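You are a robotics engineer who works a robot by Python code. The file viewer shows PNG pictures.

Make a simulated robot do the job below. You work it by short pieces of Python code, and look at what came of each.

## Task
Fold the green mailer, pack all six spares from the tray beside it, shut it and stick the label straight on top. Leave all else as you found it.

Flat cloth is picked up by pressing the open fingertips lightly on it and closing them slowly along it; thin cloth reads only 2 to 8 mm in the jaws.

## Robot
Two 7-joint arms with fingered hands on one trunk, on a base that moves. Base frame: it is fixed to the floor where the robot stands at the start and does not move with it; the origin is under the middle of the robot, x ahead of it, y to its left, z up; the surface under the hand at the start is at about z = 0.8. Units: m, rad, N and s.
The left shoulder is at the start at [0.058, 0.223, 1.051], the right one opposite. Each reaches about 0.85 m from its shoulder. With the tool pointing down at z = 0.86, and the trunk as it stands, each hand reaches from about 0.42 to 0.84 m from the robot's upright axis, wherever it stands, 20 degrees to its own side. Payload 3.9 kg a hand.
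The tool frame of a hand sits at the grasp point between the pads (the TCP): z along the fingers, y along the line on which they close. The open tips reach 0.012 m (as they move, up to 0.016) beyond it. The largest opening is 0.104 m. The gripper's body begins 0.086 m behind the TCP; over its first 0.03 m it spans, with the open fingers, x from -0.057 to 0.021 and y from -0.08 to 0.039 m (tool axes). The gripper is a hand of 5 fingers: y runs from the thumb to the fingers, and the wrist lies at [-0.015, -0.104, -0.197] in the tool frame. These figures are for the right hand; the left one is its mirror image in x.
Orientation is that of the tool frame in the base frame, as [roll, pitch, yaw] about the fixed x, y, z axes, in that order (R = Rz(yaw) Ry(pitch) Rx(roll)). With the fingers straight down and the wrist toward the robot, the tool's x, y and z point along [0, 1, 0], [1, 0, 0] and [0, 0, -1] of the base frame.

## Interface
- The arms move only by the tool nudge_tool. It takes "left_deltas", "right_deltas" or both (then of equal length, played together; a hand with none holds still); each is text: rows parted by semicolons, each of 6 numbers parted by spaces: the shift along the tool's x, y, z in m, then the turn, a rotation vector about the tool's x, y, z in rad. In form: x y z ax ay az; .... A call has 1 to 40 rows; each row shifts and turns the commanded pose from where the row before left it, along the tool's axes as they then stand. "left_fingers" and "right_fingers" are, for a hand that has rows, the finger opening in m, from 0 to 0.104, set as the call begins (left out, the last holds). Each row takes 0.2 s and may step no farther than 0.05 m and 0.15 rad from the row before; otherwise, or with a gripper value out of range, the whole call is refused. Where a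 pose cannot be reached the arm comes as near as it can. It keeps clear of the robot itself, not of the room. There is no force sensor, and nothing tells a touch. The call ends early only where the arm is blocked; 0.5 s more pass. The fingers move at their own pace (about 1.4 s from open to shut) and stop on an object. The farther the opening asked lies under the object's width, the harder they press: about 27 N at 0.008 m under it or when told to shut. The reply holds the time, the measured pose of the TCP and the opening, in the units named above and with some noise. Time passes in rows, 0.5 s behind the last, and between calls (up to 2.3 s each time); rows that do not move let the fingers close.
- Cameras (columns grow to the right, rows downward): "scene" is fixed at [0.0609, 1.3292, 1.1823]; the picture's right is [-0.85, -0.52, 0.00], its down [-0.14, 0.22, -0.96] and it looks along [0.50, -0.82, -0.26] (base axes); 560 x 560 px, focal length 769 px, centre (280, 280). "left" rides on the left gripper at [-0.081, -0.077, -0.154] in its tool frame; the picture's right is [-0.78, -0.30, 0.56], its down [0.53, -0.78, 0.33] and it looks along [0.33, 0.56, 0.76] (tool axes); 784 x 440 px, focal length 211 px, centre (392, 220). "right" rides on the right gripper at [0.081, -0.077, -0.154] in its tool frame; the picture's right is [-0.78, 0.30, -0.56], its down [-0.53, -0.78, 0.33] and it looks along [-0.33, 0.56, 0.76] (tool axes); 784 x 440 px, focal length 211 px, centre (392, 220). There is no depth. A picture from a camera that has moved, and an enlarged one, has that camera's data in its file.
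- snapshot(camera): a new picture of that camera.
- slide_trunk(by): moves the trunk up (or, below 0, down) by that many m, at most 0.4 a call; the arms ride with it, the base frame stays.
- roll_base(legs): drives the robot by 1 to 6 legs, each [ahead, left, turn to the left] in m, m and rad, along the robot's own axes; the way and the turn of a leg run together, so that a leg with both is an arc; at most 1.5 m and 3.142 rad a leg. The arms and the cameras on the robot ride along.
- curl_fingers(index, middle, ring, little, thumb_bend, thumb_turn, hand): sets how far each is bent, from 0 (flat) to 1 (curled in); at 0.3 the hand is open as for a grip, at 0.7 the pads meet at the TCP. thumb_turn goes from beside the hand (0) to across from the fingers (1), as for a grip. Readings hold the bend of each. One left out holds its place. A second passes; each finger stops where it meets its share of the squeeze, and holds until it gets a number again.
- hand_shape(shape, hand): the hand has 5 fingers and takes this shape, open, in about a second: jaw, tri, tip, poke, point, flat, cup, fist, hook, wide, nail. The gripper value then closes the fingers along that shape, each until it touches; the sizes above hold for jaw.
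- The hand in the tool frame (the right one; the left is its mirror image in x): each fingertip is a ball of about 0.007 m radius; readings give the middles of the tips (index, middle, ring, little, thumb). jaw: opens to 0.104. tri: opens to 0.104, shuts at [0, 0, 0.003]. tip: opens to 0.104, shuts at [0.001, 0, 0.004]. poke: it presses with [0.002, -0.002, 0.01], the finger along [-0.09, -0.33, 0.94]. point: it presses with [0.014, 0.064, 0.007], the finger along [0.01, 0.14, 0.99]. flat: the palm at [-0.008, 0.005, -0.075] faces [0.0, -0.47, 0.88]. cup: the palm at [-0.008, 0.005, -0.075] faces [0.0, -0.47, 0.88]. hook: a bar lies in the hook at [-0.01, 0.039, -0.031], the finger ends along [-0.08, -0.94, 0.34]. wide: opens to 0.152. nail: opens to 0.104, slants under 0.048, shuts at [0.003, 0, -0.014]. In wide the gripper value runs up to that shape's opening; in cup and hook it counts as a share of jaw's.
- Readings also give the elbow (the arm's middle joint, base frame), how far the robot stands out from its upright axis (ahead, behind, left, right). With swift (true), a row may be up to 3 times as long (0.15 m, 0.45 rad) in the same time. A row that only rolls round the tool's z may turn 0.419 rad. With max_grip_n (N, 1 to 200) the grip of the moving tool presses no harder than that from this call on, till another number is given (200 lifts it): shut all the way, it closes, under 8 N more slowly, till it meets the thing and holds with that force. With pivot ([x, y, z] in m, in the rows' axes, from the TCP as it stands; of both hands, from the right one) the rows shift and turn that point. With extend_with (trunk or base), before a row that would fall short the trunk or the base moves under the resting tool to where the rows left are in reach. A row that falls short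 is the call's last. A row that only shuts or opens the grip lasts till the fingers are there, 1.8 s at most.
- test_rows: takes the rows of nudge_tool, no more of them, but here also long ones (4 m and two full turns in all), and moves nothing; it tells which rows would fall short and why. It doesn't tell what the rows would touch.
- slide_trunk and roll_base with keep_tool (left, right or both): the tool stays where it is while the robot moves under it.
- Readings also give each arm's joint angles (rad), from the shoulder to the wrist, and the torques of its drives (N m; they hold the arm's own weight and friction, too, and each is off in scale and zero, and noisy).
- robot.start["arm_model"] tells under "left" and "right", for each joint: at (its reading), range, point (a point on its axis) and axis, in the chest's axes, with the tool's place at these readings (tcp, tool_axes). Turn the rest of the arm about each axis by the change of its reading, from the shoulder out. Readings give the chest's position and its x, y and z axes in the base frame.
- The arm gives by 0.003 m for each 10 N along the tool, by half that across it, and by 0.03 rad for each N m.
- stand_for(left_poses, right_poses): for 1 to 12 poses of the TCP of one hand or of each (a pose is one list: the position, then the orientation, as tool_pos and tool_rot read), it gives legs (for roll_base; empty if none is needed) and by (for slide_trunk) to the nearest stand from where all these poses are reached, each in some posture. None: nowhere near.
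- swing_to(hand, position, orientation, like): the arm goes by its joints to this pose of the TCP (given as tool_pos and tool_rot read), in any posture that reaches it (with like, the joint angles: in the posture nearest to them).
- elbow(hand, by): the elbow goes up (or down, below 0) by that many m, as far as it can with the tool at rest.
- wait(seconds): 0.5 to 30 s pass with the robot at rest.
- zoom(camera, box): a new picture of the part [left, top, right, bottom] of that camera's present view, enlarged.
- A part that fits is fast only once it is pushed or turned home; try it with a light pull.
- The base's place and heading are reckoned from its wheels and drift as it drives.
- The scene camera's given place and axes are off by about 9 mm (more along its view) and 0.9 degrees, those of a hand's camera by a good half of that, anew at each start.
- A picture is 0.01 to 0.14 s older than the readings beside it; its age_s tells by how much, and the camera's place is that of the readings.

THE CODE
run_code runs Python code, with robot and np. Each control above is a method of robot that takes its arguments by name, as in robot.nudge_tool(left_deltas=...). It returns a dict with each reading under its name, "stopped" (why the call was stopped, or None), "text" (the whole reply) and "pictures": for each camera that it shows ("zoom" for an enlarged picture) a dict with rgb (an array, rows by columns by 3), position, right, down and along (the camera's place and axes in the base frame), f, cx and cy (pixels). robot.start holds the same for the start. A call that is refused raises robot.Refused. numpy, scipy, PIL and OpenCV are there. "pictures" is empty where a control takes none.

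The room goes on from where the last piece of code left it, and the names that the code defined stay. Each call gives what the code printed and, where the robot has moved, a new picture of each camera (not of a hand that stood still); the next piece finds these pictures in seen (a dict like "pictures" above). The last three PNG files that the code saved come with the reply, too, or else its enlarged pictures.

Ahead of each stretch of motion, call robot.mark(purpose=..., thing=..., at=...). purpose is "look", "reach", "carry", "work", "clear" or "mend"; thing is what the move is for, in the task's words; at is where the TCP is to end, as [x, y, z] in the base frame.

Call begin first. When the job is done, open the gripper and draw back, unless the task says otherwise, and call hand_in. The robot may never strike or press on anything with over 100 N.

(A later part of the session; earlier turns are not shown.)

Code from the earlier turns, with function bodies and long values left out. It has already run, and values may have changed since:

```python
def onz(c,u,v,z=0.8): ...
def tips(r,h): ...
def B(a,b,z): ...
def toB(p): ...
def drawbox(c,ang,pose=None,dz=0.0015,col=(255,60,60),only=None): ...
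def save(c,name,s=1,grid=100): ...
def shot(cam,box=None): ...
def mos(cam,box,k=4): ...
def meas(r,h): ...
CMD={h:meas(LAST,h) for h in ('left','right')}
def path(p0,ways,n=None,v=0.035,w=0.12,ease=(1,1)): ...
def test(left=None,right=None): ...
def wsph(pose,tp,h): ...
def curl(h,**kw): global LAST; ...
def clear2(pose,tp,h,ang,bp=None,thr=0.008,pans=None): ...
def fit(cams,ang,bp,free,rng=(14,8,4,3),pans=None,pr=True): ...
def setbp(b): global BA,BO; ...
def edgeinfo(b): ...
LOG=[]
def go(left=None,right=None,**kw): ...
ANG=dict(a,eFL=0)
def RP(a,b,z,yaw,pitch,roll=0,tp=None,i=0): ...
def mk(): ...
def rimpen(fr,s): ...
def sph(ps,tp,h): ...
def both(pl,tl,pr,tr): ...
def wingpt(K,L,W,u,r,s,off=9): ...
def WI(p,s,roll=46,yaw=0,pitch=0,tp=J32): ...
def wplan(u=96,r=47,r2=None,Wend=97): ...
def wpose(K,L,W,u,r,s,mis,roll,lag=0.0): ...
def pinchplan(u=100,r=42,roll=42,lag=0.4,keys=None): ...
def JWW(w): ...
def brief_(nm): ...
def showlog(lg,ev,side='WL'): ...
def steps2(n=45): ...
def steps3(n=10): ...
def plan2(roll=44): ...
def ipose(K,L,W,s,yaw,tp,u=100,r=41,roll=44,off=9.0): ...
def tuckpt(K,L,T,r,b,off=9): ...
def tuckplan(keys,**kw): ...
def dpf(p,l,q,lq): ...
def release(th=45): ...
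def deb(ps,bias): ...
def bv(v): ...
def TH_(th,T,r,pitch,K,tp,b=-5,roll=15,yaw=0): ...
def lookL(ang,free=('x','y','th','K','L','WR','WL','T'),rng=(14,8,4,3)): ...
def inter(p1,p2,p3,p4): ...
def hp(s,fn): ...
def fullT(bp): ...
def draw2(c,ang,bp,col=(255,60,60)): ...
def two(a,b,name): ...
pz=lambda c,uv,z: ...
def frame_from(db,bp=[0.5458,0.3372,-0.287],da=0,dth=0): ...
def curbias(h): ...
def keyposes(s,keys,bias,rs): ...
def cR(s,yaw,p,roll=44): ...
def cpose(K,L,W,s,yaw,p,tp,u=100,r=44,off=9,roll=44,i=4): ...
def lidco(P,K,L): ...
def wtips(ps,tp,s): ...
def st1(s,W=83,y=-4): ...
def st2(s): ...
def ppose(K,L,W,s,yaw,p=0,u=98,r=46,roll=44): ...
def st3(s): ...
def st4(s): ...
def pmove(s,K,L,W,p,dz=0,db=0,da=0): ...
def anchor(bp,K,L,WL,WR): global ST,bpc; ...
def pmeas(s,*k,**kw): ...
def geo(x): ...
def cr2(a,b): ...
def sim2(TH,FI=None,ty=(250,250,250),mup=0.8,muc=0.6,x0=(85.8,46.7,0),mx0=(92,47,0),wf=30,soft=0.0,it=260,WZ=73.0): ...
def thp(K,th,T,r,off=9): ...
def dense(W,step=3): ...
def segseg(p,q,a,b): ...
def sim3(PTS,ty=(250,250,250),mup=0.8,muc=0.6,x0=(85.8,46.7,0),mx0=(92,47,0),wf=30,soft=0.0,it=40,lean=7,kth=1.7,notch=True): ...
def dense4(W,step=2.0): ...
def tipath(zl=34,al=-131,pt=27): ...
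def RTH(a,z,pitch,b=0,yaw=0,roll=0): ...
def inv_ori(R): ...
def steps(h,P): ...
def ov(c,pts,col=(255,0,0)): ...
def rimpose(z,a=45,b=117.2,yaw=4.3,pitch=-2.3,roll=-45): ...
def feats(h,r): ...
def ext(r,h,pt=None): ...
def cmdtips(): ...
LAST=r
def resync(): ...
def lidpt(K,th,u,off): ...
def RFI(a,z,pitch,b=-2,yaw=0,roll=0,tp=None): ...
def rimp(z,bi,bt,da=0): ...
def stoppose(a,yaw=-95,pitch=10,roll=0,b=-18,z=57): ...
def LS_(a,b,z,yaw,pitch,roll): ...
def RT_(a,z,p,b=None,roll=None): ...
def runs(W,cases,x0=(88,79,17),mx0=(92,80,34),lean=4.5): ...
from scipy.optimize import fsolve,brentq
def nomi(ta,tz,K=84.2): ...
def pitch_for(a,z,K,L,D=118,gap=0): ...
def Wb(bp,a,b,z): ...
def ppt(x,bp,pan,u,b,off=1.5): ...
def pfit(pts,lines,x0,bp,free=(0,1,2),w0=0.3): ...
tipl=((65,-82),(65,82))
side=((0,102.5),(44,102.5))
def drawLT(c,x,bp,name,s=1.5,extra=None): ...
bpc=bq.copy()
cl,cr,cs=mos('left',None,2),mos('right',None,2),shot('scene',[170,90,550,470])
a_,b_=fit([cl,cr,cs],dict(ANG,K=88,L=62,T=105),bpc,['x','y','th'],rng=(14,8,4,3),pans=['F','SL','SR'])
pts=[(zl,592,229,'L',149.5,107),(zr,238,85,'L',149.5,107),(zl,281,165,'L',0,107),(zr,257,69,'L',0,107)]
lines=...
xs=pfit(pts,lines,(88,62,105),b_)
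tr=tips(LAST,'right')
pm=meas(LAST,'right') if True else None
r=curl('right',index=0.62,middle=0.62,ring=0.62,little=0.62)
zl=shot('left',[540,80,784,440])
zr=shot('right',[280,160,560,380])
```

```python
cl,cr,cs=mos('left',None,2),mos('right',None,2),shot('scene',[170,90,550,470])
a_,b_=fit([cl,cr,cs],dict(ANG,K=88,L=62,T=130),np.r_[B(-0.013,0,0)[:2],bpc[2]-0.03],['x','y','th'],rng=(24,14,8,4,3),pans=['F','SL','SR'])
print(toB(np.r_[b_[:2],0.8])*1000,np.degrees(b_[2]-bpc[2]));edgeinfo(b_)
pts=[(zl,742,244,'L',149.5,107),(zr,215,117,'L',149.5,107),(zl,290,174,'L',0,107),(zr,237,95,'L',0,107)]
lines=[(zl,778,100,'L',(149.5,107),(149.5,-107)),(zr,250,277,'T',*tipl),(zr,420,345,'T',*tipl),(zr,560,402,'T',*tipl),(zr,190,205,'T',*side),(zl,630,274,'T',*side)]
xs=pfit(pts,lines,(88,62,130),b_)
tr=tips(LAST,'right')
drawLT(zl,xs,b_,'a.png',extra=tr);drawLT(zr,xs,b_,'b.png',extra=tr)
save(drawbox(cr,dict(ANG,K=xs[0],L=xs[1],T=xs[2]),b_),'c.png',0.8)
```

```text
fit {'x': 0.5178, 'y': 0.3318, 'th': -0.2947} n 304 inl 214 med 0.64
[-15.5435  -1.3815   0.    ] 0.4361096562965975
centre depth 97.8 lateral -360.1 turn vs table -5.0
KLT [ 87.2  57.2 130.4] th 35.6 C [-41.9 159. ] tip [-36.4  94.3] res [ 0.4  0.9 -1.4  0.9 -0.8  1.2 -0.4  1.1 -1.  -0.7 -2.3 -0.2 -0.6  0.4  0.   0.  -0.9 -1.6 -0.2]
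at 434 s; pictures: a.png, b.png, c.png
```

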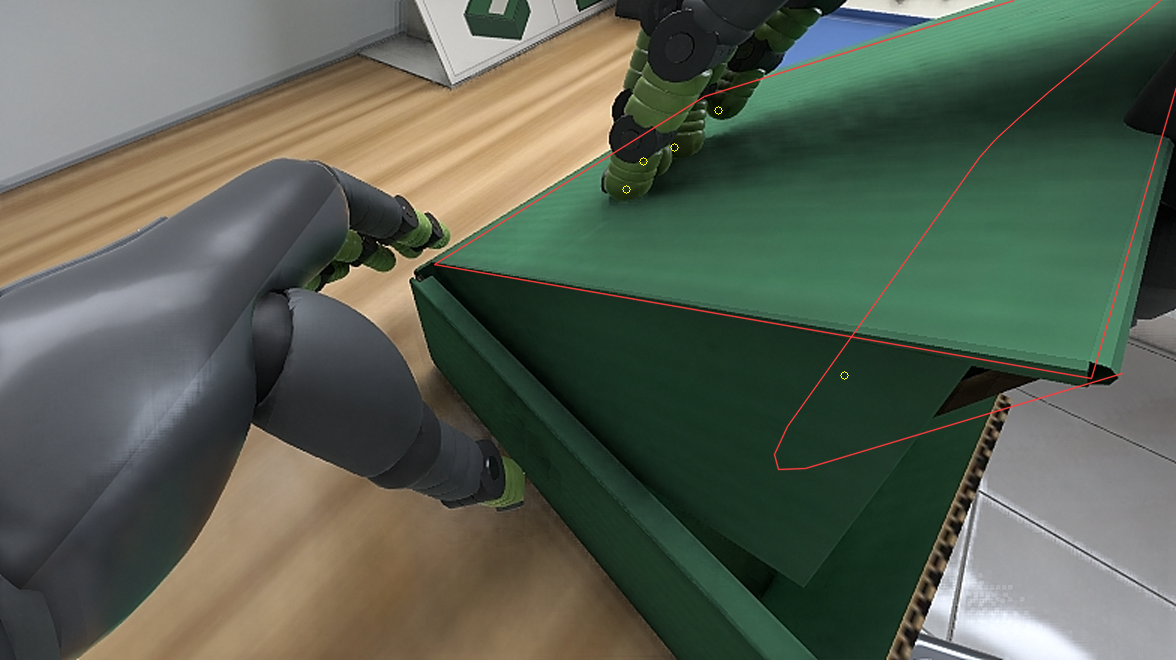

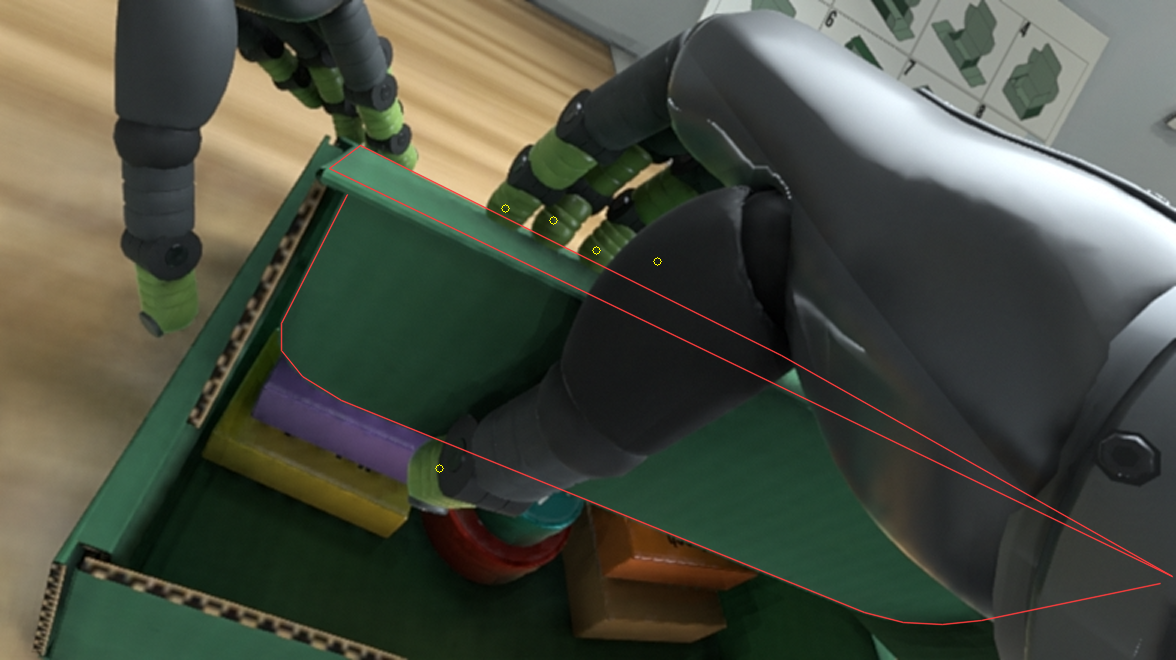

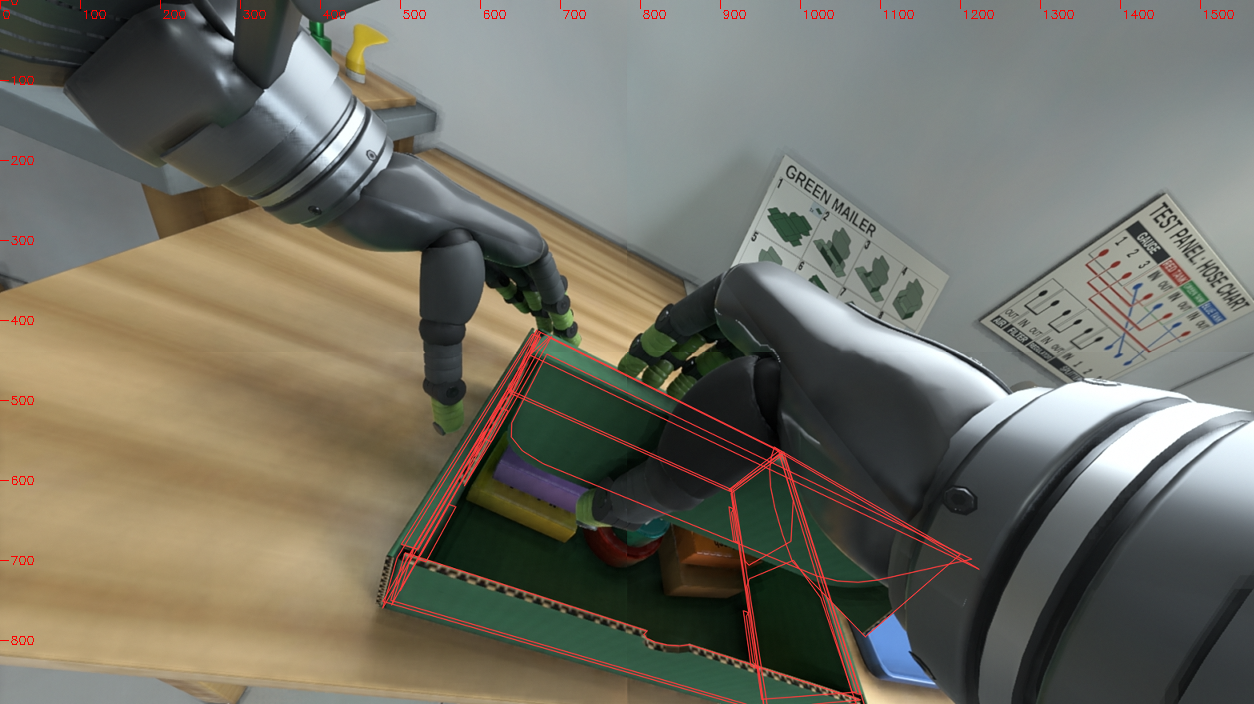

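```python
bpc=b_.copy();setbp(bpc);ANG.update(K=87.2,L=57.2,T=130.4)
seen_=set()
for e in LOG:
    for h in('left','right'):
        if h+'_bend' in e:
            bd=e[h+'_bend']
            if bd[4]<0.29 and (h,bd[4],bd[5]) not in seen_: seen_.add((h,bd[4],bd[5]));print(h,bd,e[h+'_fingertips'][4],e[h+'_gripper_width'])
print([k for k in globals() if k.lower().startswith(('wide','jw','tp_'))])
pm=meas(LAST,'right');print(inv_ori(pm[1]),inv_ori(CMD['right'][1]),(toB(pm[0])-toB(CMD['right'][0]))*1000)
tp=np.array(LAST['right_fingertips'])
print((np.array([toB(x) for x in wtips(pm,tp,-1)])*1000).round(1));print((np.array([toB(x) for x in wtips(CMD['right'],tp,-1)])*1000).round(1))
print(clear2(pm,tp,'right',ANG,bp=bpc))
P,rad,l=wsph(pm,tp,'right');Q=np.array([toB(x) for x in P])*1000
for q,rd,n in zip(Q,rad,l):
    if 'thumb' in n or 'palm' in n: print(n,q.round(0),round(rd*1000,1))
```

```text
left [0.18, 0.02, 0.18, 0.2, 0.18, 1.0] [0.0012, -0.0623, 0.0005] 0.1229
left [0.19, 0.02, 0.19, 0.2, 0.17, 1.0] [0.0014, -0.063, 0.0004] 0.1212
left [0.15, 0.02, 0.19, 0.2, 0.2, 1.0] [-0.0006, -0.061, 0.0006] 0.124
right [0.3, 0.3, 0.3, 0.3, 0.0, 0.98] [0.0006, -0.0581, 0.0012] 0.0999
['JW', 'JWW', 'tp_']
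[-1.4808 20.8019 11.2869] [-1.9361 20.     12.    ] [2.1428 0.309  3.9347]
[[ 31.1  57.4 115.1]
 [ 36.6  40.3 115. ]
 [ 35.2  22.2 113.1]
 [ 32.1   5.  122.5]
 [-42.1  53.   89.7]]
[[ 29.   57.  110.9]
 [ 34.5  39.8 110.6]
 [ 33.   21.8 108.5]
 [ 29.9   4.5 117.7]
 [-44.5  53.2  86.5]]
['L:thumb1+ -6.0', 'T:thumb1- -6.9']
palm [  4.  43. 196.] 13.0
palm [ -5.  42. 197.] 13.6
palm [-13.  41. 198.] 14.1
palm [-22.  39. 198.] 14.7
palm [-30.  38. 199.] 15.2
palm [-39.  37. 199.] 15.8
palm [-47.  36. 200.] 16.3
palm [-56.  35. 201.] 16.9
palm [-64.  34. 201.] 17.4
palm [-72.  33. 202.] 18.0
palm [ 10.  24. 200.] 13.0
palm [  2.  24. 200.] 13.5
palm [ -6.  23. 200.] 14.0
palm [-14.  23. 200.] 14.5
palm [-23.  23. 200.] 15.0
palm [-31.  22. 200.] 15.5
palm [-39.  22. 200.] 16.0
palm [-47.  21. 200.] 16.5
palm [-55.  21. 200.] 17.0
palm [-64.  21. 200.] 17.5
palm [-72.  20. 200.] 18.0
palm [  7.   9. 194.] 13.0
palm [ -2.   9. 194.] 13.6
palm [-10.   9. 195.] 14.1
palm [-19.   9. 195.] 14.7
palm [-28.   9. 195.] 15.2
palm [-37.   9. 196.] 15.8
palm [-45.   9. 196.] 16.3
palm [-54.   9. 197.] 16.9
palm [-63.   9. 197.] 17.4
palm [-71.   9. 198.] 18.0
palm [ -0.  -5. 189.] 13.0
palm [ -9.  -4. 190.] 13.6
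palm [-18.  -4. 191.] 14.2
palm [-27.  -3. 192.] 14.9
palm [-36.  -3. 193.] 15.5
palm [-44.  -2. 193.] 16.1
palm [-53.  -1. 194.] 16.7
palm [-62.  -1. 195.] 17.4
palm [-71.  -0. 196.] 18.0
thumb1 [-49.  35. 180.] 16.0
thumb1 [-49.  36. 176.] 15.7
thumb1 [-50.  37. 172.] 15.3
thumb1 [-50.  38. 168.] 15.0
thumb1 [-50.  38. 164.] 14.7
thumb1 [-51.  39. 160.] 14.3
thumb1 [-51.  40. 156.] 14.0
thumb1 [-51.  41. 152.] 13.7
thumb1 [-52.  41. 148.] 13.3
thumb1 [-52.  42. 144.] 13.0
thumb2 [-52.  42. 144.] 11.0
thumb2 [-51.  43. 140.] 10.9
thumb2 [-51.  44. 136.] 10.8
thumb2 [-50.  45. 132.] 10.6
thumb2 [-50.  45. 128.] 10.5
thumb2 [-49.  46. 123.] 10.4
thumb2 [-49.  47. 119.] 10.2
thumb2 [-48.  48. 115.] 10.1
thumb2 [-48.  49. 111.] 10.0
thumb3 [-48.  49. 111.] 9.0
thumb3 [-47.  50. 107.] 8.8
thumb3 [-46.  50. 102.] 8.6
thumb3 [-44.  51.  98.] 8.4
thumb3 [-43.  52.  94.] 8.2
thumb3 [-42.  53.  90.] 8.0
at 434 s; pictures: none, as the robot has not moved
```

```python
T80=JWW(0.08)
def RT8(a,z,p,b=52,roll=11,yaw=-1): return RP(a,b,z,yaw,p,roll,tp=T80,i=4)
def thmin(ps,tp,K=87):
    Q=np.array([toB(x) for x in wtips(ps,tp,-1)])*1000;H=geo(np.radians([K,0,0]))[0]
    return min(np.degrees(np.arctan2(q[2]-H[1],H[0]-q[0])-np.arcsin(8.7/np.hypot(q[2]-H[1],H[0]-q[0]))) for q in Q[:4]),Q
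def p_for(a,z,th,f=RT8,tp=T80,K=87,**kw): return brentq(lambda p:thmin(f(a,z,p,**kw),tp,K)[0]-th,-15,45)
print((np.array([toB(x) for x in wtips(CMD['right'],T80,-1)])*1000).round(1))
WW=[]
for a,z,th in[(-50,88,40),(-62,87,36),(-68,86,32),(-70,85,26),(-72,84.5,20)]:
    p=p_for(a,z,th);ps=RT8(a,z,p);WW.append(ps);tha=min(th,33)
    H,eu,C,et,no,nl=geo(np.radians([87,93-tha,0]))
    T=brentq(lambda T:(np.array([a,z])-C)@geo(np.radians([87,93-tha,T]))[4]-8.7,60,150)
    P,rad,l=wsph(ps,T80,'right');Q=np.array([toB(x) for x in P])*1000;et=geo(np.radians([87,93-tha,T]))[3]
    o=sorted((round(segseg(C,C+65*et,q[[0,2]],q[[0,2]]+[0,1e-3])[0]-rd*1000-1.5,1),n) for q,rd,n in zip(Q,rad,l) if n in('thumb1','thumb2','palm'))
    print(a,z,th,round(p,1),thmin(ps,T80)[1][1].round(1),'T',round(T,1),'tip',(C+65*et).round(1),o[:2])
```

```text
[[ 52.3  55.3 122.1]
 [ 53.8  38.6 118.1]
 [ 53.9  21.5 118.7]
 [ 47.    3.6 131.6]
 [-35.8  52.6  90.1]]
-50 88 40 21.0 [ 39.3  39.4 117.6] T 126.6 tip [-41.3  88.7] [(6.9, 'thumb1'), (7.3, 'thumb1')]
-62 87 36 25.0 [ 25.   39.5 122.8] T 116.3 tip [-53.  89.] [(12.2, 'thumb2'), (13.9, 'thumb2')]
-68 86 32 23.8 [ 19.7  39.5 120.1] T 111.3 tip [-58.9  87.5] [(12.9, 'thumb2'), (14.8, 'thumb2')]
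-70 85 26 18.5 [ 20.4  39.4 110.8] T 108.6 tip [-62.8  73.2] [(10.5, 'thumb2'), (11.8, 'thumb2')]
-72 84.5 20 14.0 [ 20.2  39.4 103.1] T 105.9 tip [-65.2  58.4] [(7.9, 'thumb2'), (8.7, 'thumb2')]
at 434 s; pictures: none, as the robot has not moved
```

```python
br=np.array([-3.0,0.3,-1.5])
ways=[deb(p,br) for p in WW[1:]]
PR=path(CMD['right'],ways[:2],n=5,ease=(1,0))+path(ways[1],ways[2:],n=5,ease=(0,1))
for p in PR: print((toB(wtips(p,T80,-1)[4])*1000).round(1),round(thmin(p,T80)[0],1),end=' | ')
t_=test(None,PR)
robot.mark(purpose='work',thing="push the mailer's lid down with the tuck inside",at=[float(x) for x in PR[-1][0]])
r=go(None,PR,right_fingers=0.08)
for h in('left','right'): print(h,ext(r,h))
zl=shot('left',[540,80,784,440]);zr=shot('right',[280,160,560,380])
save(zl,'a.png',1.5);save(zr,'b.png',1.5)
```

```text
[-38.8  52.5  90.4] 49.0 | [-44.6  52.2  90.3] 45.7 | [-51.2  52.   89.7] 42.1 | [-57.7  51.7  88.7] 38.9 | [-65.   51.7  87.5] 34.2 | [-65.9  51.7  87. ] 31.6 | [-66.8  51.7  86.6] 28.8 | [-67.8  51.7  86.3] 25.8 | [-68.6  51.7  86.1] 23.3 | [-69.   51.7  86. ] 22.2 | every row is in reach
right fingertips at the last pose, as now bent (base frame): [[0.531, 0.388, 0.898], [0.529, 0.37, 0.897], [0.523, 0.354, 0.898], [0.512, 0.339, 0.907], [0.456, 0.405, 0.883]]
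t 438.2 stopped None
left B [ 58.  113.8  50.3] err mm [-0.3 -0.1  0.1] rot [-0.     0.001  0.002] w 0.0964 q [ 1.15  0.31 -0.95  0.8   1.74 -0.96 -0.37] el [0.3  0.7  1.01]
   bend [0.32, 0.3, 0.3, 0.31, 0.35, 0.97] tipsB [[106.1, 86.7, 58.2], [116.9, 98.8, 49.0], [122.0, 112.8, 42.9], [127.6, 136.3, 51.1], [3.3, 134.9, 41.2]]
right B [-25.2  50.6 101.7] err mm [-1.8  0.4  2.4] rot [-0.005 -0.006 -0.009] w 0.0847 q [ 1.38  0.32 -1.55  1.79  0.41 -1.53  1.77] el [0.28 0.09 1.07]
   bend [0.41, 0.4, 0.41, 0.44, 0.36, 0.98] tipsB [[18.0, 56.6, 108.5], [21.9, 39.8, 108.0], [20.7, 23.6, 108.4], [14.7, 6.5, 117.2], [-72.5, 51.6, 86.6]]
EXTRA ["right joints allow a turn about the tool's z of: [1.571, -1.222]"]
left (array([ 0.4, -0.5, -1.4]), array([0.64, 0.3 , 0.78, 0.8 , 0.02, 0.03, 0.01]))
right (array([-1. , -0.9,  6.4]), array([-2.56,  0.83, -2.07, -0.78,  0.99,  0.17, -0.04]))
at 439 s; pictures: scene, right, a.png, b.png
```

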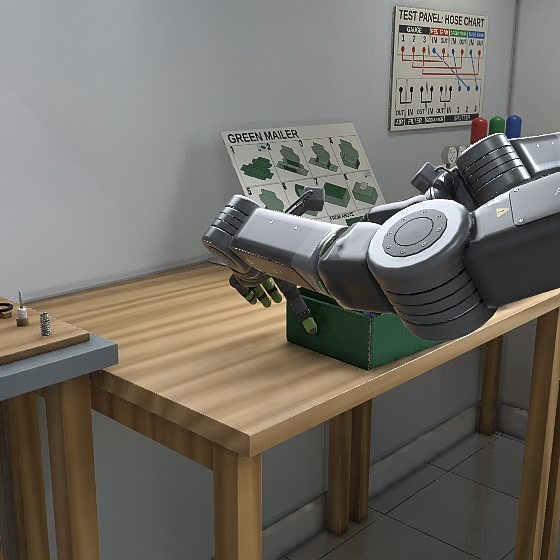

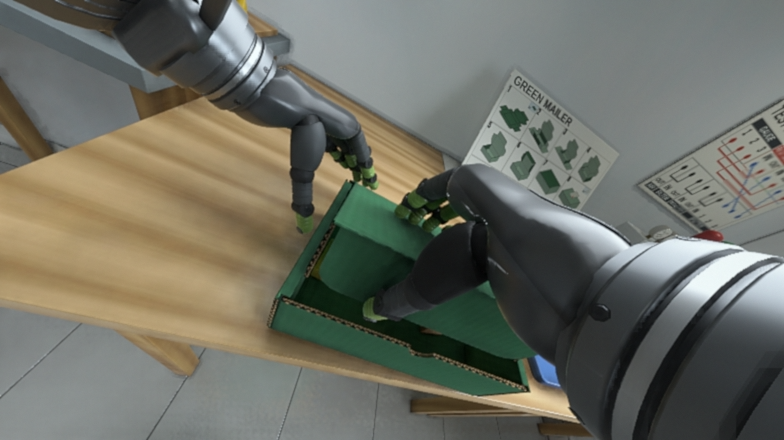

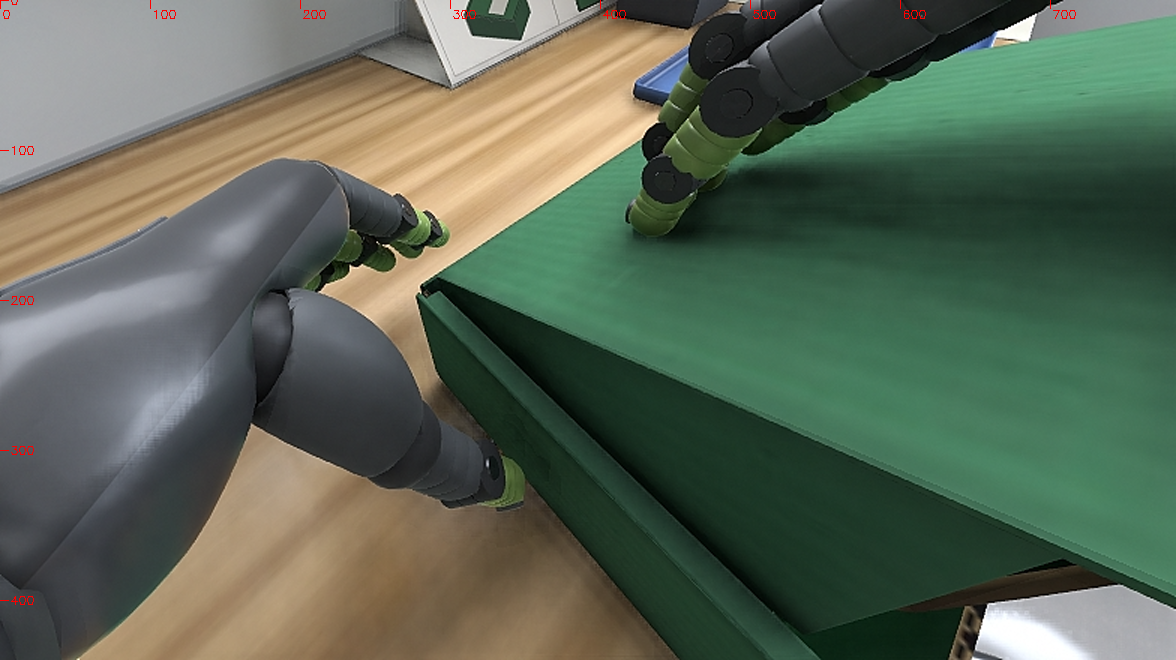

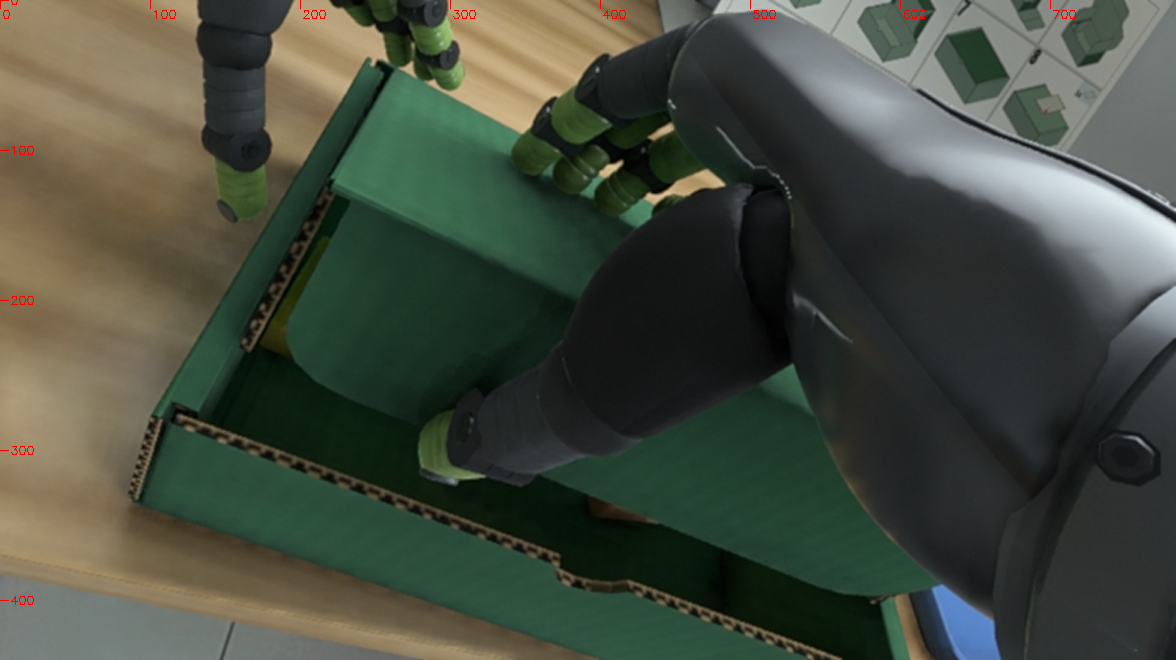

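```python
cl,cr,cs=mos('left',None,2),mos('right',None,2),shot('scene',[170,90,550,470])
a_,b_=fit([cl,cr,cs],dict(ANG,K=87,L=66,T=115),np.r_[B(-0.004,0,0)[:2],bpc[2]],['x','y','th'],rng=(24,14,8,4,3),pans=['F','SL','SR'])
print(toB(np.r_[b_[:2],0.8])*1000,np.degrees(b_[2]-bpc[2]));edgeinfo(b_)
pts=[(zr,223,124,'L',149.5,107),(zl,294,185,'L',0,107),(zr,262,44,'L',0,107)]
lines=[(zl,783,398,'L',(149.5,107),(0,107)),(zr,260,273,'T',*tipl),(zr,400,330,'T',*tipl),(zr,540,387,'T',*tipl),(zr,195,205,'T',*side),(zl,680,397,'T',*side)]
xs=pfit(pts,lines,(87,66,115),b_)
tr=tips(LAST,'right')
drawLT(zl,xs,b_,'a.png',extra=tr);drawLT(zr,xs,b_,'b.png',extra=tr)
save(drawbox(cr,dict(ANG,K=xs[0],L=xs[1],T=xs[2]),b_),'c.png',0.8)
```

```text
fit {'x': 0.5137, 'y': 0.3337, 'th': -0.2686} n 290 inl 224 med 0.43
[-4.5022  0.5381  0.    ] 1.4937141525909912
centre depth 93.4 lateral -359.2 turn vs table -3.5
KLT [ 87.5  65.5 114.9] th 27.1 C [-53.7 140.1] tip [-56.1  75.2] res [ 0.  -0.   0.   0.1  0.4 -0.2 -0.5 -2.4  0.1 -0.1 -0.3  0.   0.3 -0.8 -0.2  0.1]
at 442 s; pictures: a.png, b.png, c.png
```

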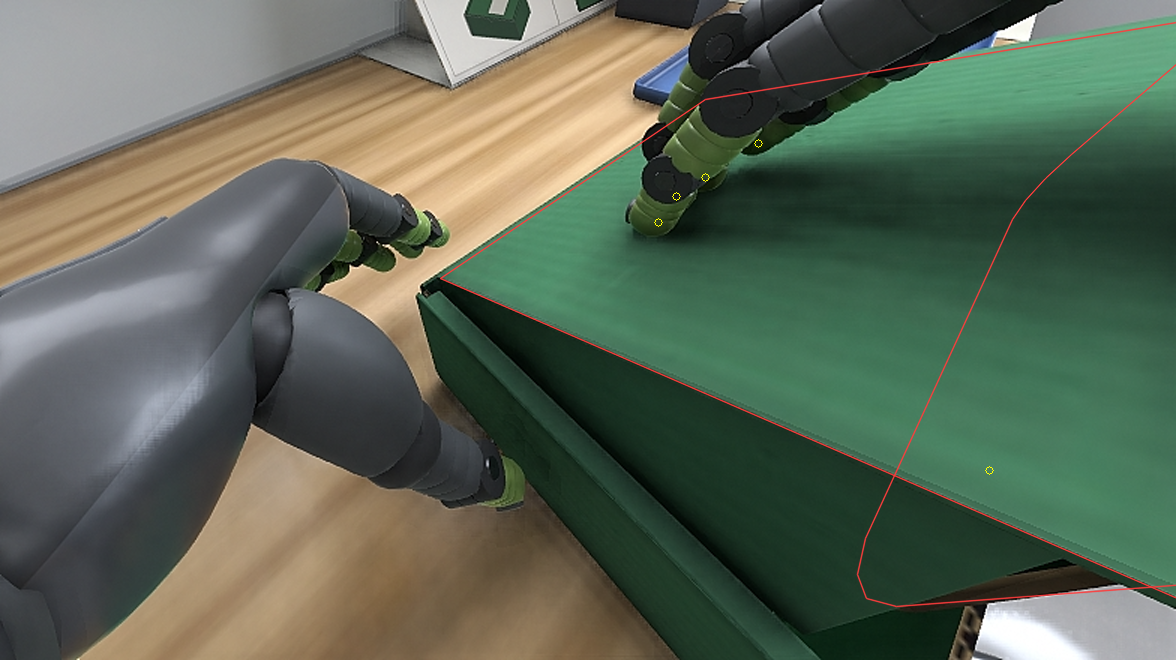

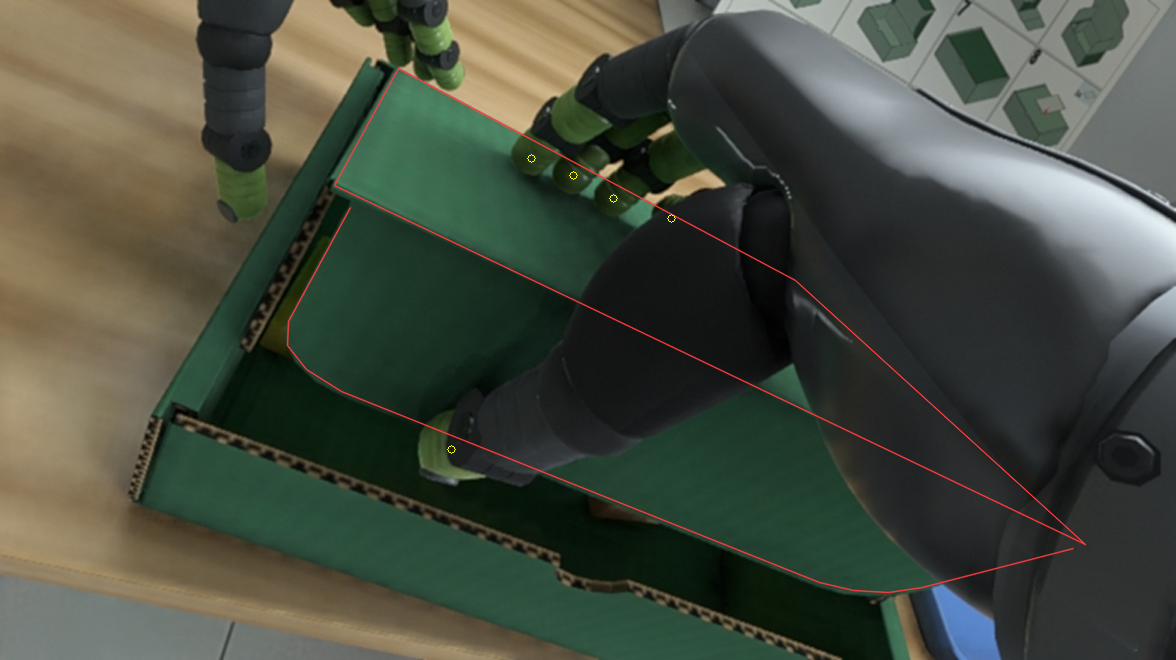

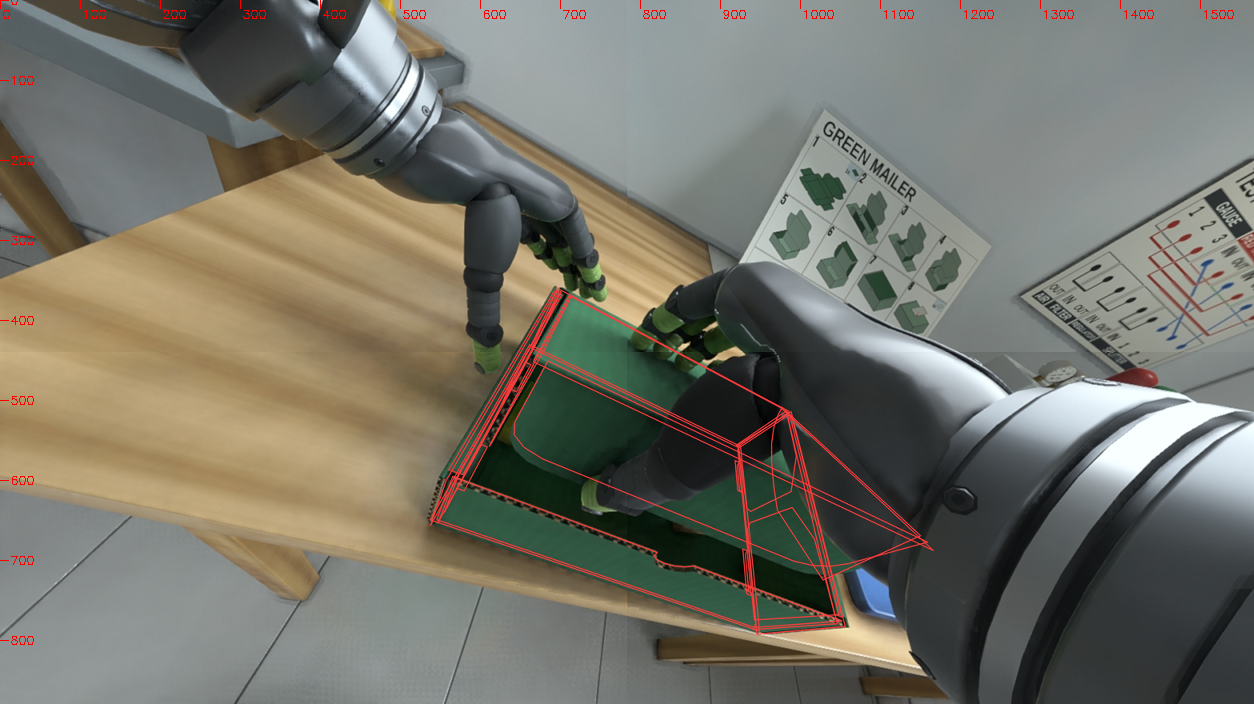

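```python
bpc=b_.copy();setbp(bpc);ANG.update(K=87.5,L=65.5,T=114.9)
print(inv_ori(CMD['right'][1]),(np.array([toB(x) for x in wtips(CMD['right'],T80,-1)])*1000).round(1),thmin(CMD['right'],T80)[0])
print((np.array([toB(x) for x in tips(LAST,'right')])*1000).round(1))
print([ (j['range']) for j in robot.start['arm_model']['right']['joints']] if 'joints' in robot.start['arm_model']['right'] else robot.start['arm_model']['right'].keys())
WW=[]
for a,z,th,ro in[(-69,85.5,18,11),(-73,85,12,10),(-77,85,5,9),(-80,85,-2,8)]:
    p=p_for(a,z,th,roll=ro,yaw=-2.5,b=53);ps=RT8(a,z,p,roll=ro,yaw=-2.5,b=53);WW.append(ps)
    print(a,z,th,round(p,1),thmin(ps,T80)[1][:3].round(1).tolist())
ways=[deb(p,br) for p in WW]
PR=path(CMD['right'],ways,n=10);t_=test(None,PR)
```

```text
[-2.4937 14.0344 11.    ] [[ 27.8  54.5 108.5]
 [ 28.7  37.8 104.6]
 [ 28.6  20.8 105.5]
 [ 22.8   3.1 119.2]
 [-63.1  52.8  86. ]] 24.137801792958662
[[ 23.9  55.4 108.5]
 [ 27.4  38.6 108. ]
 [ 25.8  22.4 108.4]
 [ 19.3   5.4 117.2]
 [-66.6  52.8  86.6]]
dict_keys(['at', 'range', 'point', 'axis', 'slides', 'tcp', 'tool_axes'])
-69 85.5 18 11.2 [[22.9, 54.7, 103.5], [23.6, 38.0, 99.6], [23.6, 20.9, 100.4]]
-73 85 12 7.8 [[19.9, 54.6, 97.5], [20.3, 37.9, 93.7], [20.2, 20.8, 94.8]]
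-77 85 5 3.2 [[16.6, 54.6, 89.9], [16.7, 37.8, 86.4], [16.7, 20.7, 87.7]]
-80 85 -2 -1.7 [[13.6, 54.6, 81.8], [13.4, 37.7, 78.5], [13.6, 20.7, 80.0]]
every row is in reach
right fingertips at the last pose, as now bent (base frame): [[0.54, 0.382, 0.88], [0.537, 0.366, 0.88], [0.531, 0.351, 0.881], [0.525, 0.336, 0.892], [0.449, 0.406, 0.884]]
at 444 s; pictures: scene
```

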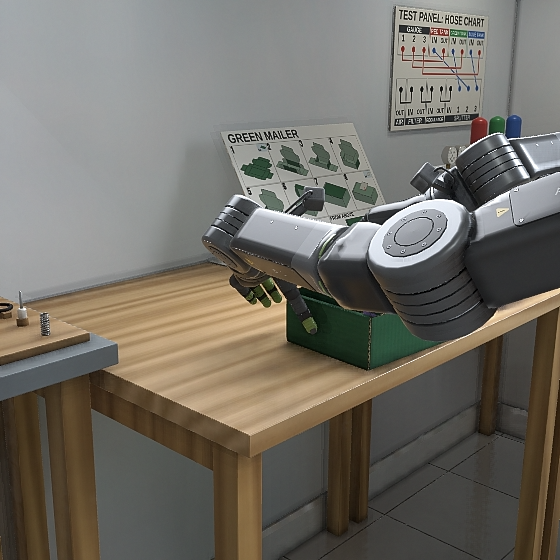

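```python
PR=path(CMD['right'],ways[:2],n=5)
robot.mark(purpose='work',thing="push the mailer's lid down with the tuck inside",at=[float(x) for x in PR[-1][0]])
r=go(None,PR)
for h in('left','right'): print(h,ext(r,h))
zl=shot('left',[540,80,784,440]);zr=shot('right',[280,160,560,380])
save(zl,'a.png',1.5);save(zr,'b.png',1.5)
```

```text
t 445.5 stopped None
left B [ 65.3 111.8  50.3] err mm [-0.4  0.   0.1] rot [0.    0.001 0.001] w 0.097 q [ 1.15  0.31 -0.95  0.8   1.74 -0.96 -0.37] el [0.3  0.7  1.01]
   bend [0.31, 0.3, 0.3, 0.31, 0.35, 0.97] tipsB [[115.1, 83.1, 59.3], [123.8, 95.3, 48.9], [129.2, 109.1, 42.9], [135.4, 132.5, 51.1], [11.1, 134.2, 41.2]]
right B [-23.9  50.8  97.8] err mm [-0.6  0.9  3. ] rot [-0.01  -0.01  -0.009] w 0.0844 q [ 1.38  0.31 -1.5   1.75  0.52 -1.53  1.72] el [0.28 0.09 1.07]
   bend [0.43, 0.38, 0.4, 0.44, 0.36, 0.99] tipsB [[17.8, 55.8, 101.6], [25.5, 39.1, 100.3], [22.9, 22.9, 100.8], [16.0, 5.7, 109.9], [-71.5, 53.3, 86.1]]
EXTRA ["right joints allow a turn about the tool's z of: [1.745, -1.222]"]
left (array([ 0.1, -0.4, -1.4]), array([ 0.67,  0.17,  1.  ,  0.87, -0.01,  0.06,  0.01]))
right (array([1.6, 0.9, 7.2]), array([-4.13,  0.37, -2.7 , -0.4 ,  1.35, -0.36,  0.08]))
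at 446 s; pictures: scene, right, a.png, b.png
```

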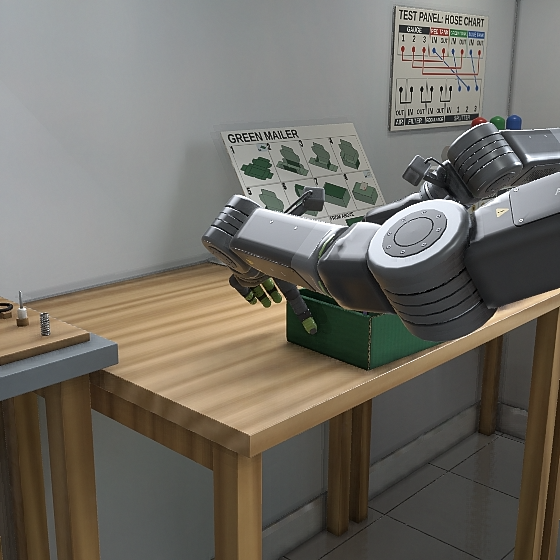

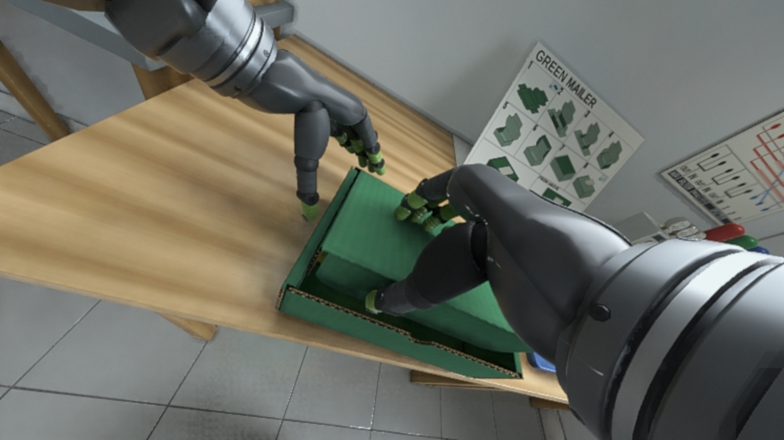

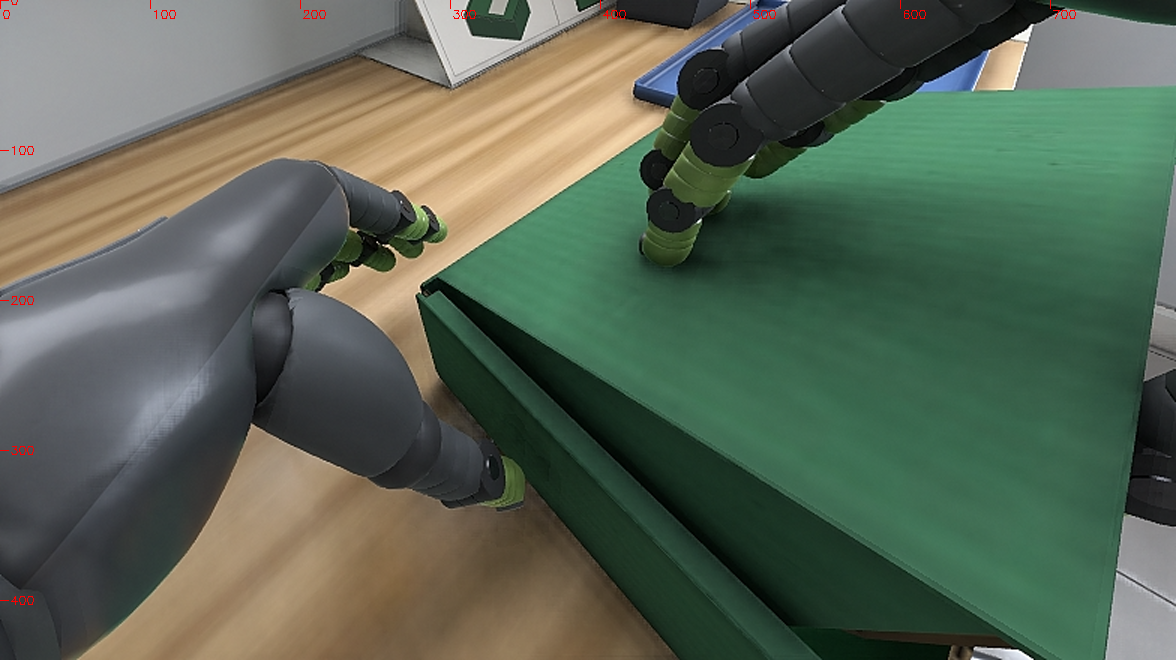

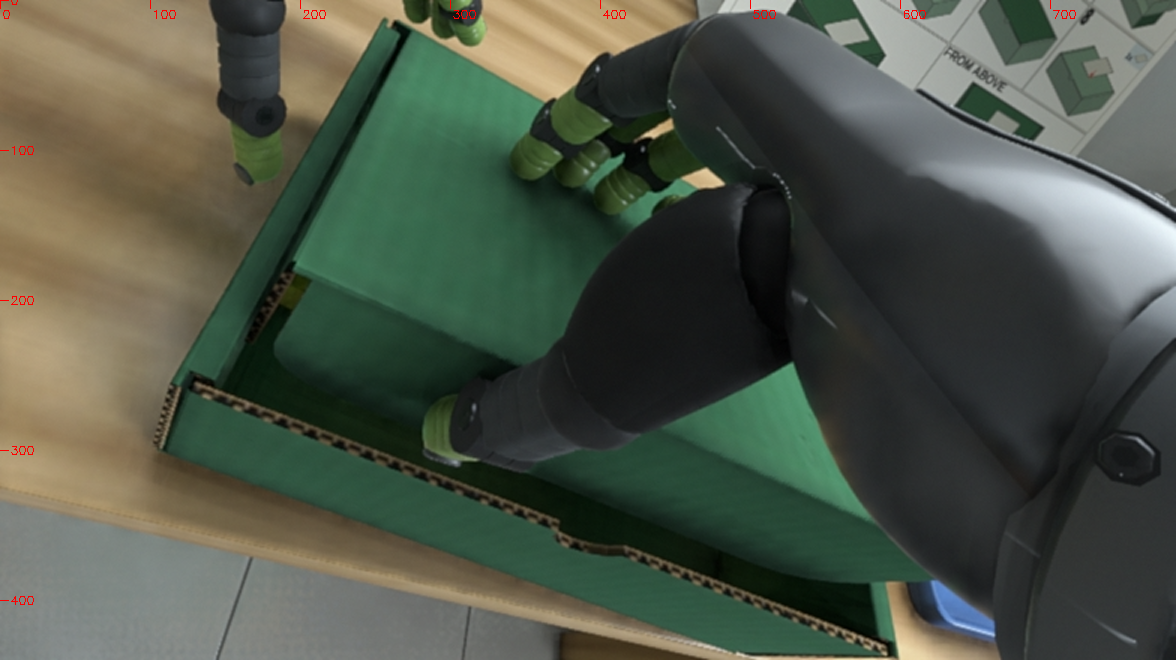

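```python
pts=[(zr,198,175,'L',149.5,107),(zl,294,185,'L',0,107),(zr,273,18,'L',0,107)]
lines=[(zl,690,439,'L',(149.5,107),(0,107)),(zl,760,250,'L',(149.5,107),(149.5,-107)),(zr,560,341,'L',(149.5,107),(149.5,-107)),(zr,240,273,'T',*tipl),(zr,520,381,'T',*tipl),(zr,190,215,'T',*side),(zl,600,420,'T',*side)]
xs=pfit(pts,lines,(87,73,112),bpc)
drawLT(zr,xs,bpc,'b.png')
T96=JWW(0.096)
def RT9(a,z,p,b=53,roll=10,yaw=-2.5): return RP(a,b,z,yaw,p,roll,tp=T96,i=4)
print((np.array([toB(x) for x in wtips(CMD['right'],T96,-1)])*1000).round(1))
WW=[]
for a,z,th,ro in[(-85,83.5,9,9),(-89,81,2,8),(-91,79,-5,7)]:
    p=p_for(a,z,th,f=RT9,tp=T96,roll=ro);ps=RT9(a,z,p,roll=ro);WW.append(ps)
    print(a,z,th,round(p,1),thmin(ps,T96)[1][:3].round(1).tolist())
```

```text
KLT [ 87.7  74.3 112. ] th 18.0 C [-63.  118.4] tip [-58.5  53.5] res [-1.4 -1.3 -0.5 -0.1  0.3 -0.3 -0.9 -3.9  0.2  1.  -0.8 -0.8  0.8 -0.4 -2.2 -0.9  0.2]
[[ 30.6  53.9 100.2]
 [ 31.1  37.2  96.2]
 [ 31.1  20.   97.3]
 [ 25.9   2.4 112.8]
 [-77.8  53.1  85.7]]
-85 83.5 9 5.4 [[23.9, 53.8, 93.4], [24.3, 37.0, 89.7], [24.2, 19.8, 91.0]]
-89 81 2 3.1 [[20.3, 53.8, 86.3], [20.4, 36.9, 82.9], [20.4, 19.8, 84.5]]
-91 79 -5 0.1 [[18.4, 53.8, 78.6], [18.4, 36.9, 75.4], [18.5, 19.7, 77.3]]
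at 446 s; pictures: b.png
```

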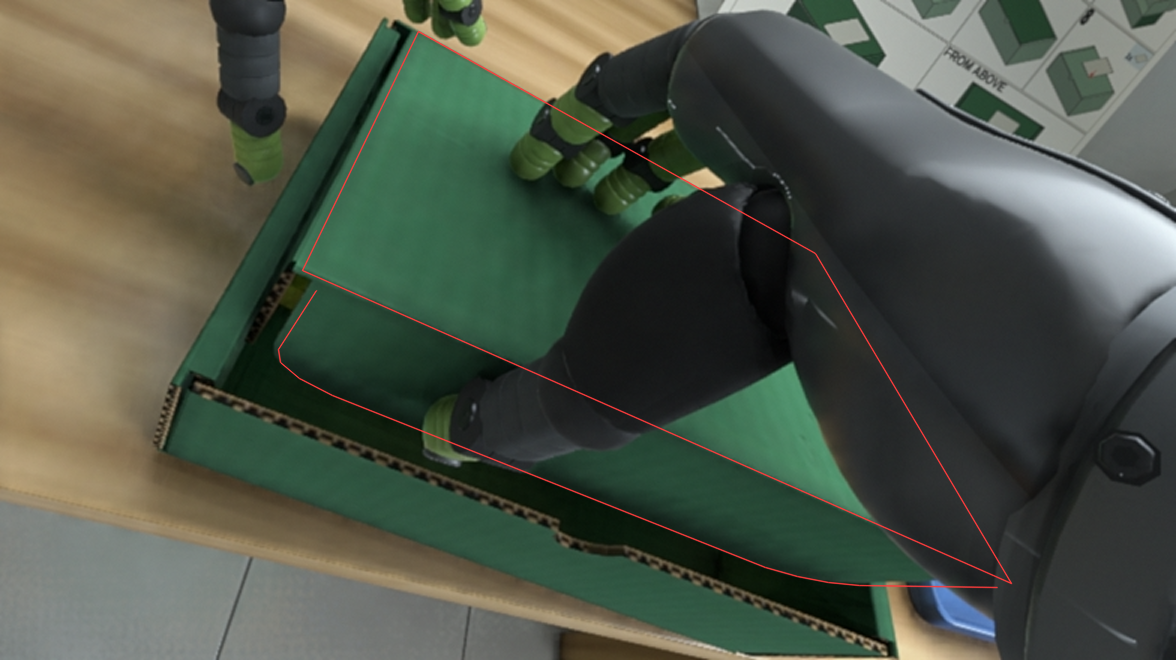

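```python
ways=[deb(p,br) for p in WW]
PR=path(CMD['right'],ways,n=7,ease=(0,1));t_=test(None,PR)
robot.mark(purpose='work',thing="press the mailer's lid shut",at=[float(x) for x in PR[-1][0]])
r=go(None,PR,right_fingers=0.096)
for h in('left','right'): print(h,ext(r,h))
cl,cr,cs=mos('left',None,2),mos('right',None,2),shot('scene',[170,90,550,470])
save(cl,'a.png',0.8);save(cr,'b.png',0.8)
```

```text
every row is in reach
right fingertips at the last pose, as now bent (base frame): [[0.535, 0.384, 0.878], [0.537, 0.366, 0.876], [0.529, 0.351, 0.878], [0.518, 0.337, 0.889], [0.445, 0.407, 0.879]]
t 450.0 stopped None
left B [ 65.4 111.9  50.2] err mm [-0.2  0.2  0. ] rot [0.    0.001 0.001] w 0.097 q [ 1.15  0.31 -0.95  0.8   1.74 -0.96 -0.36] el [0.3  0.7  1.01]
   bend [0.31, 0.3, 0.3, 0.31, 0.35, 0.97] tipsB [[115.3, 83.2, 59.2], [123.9, 95.4, 48.8], [129.4, 109.3, 42.8], [135.6, 132.6, 51.0], [11.3, 134.4, 41.1]]
right B [-34.6  50.8  85.6] err mm [-1.9  1.1  3.3] rot [-0.004 -0.006 -0.012] w 0.0969 q [ 1.37  0.29 -1.46  1.68  0.66 -1.55  1.64] el [0.28 0.1  1.07]
   bend [0.34, 0.32, 0.33, 0.33, 0.33, 0.98] tipsB [[18.0, 55.7, 81.8], [22.2, 38.8, 81.5], [20.6, 22.3, 83.0], [19.1, 4.4, 99.4], [-90.2, 53.4, 81.6]]
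EXTRA ["right joints allow a turn about the tool's z of: [2.094, -2.967]"]
left (array([ 0.2, -0.6, -1.4]), array([0.5 , 0.37, 1.03, 0.74, 0.01, 0.07, 0.02]))
right (array([1.6, 0.4, 8. ]), array([-4.34,  0.04, -3.15, -0.38,  1.19, -0.34,  0.06]))
at 451 s; pictures: scene, right, a.png, b.png
```

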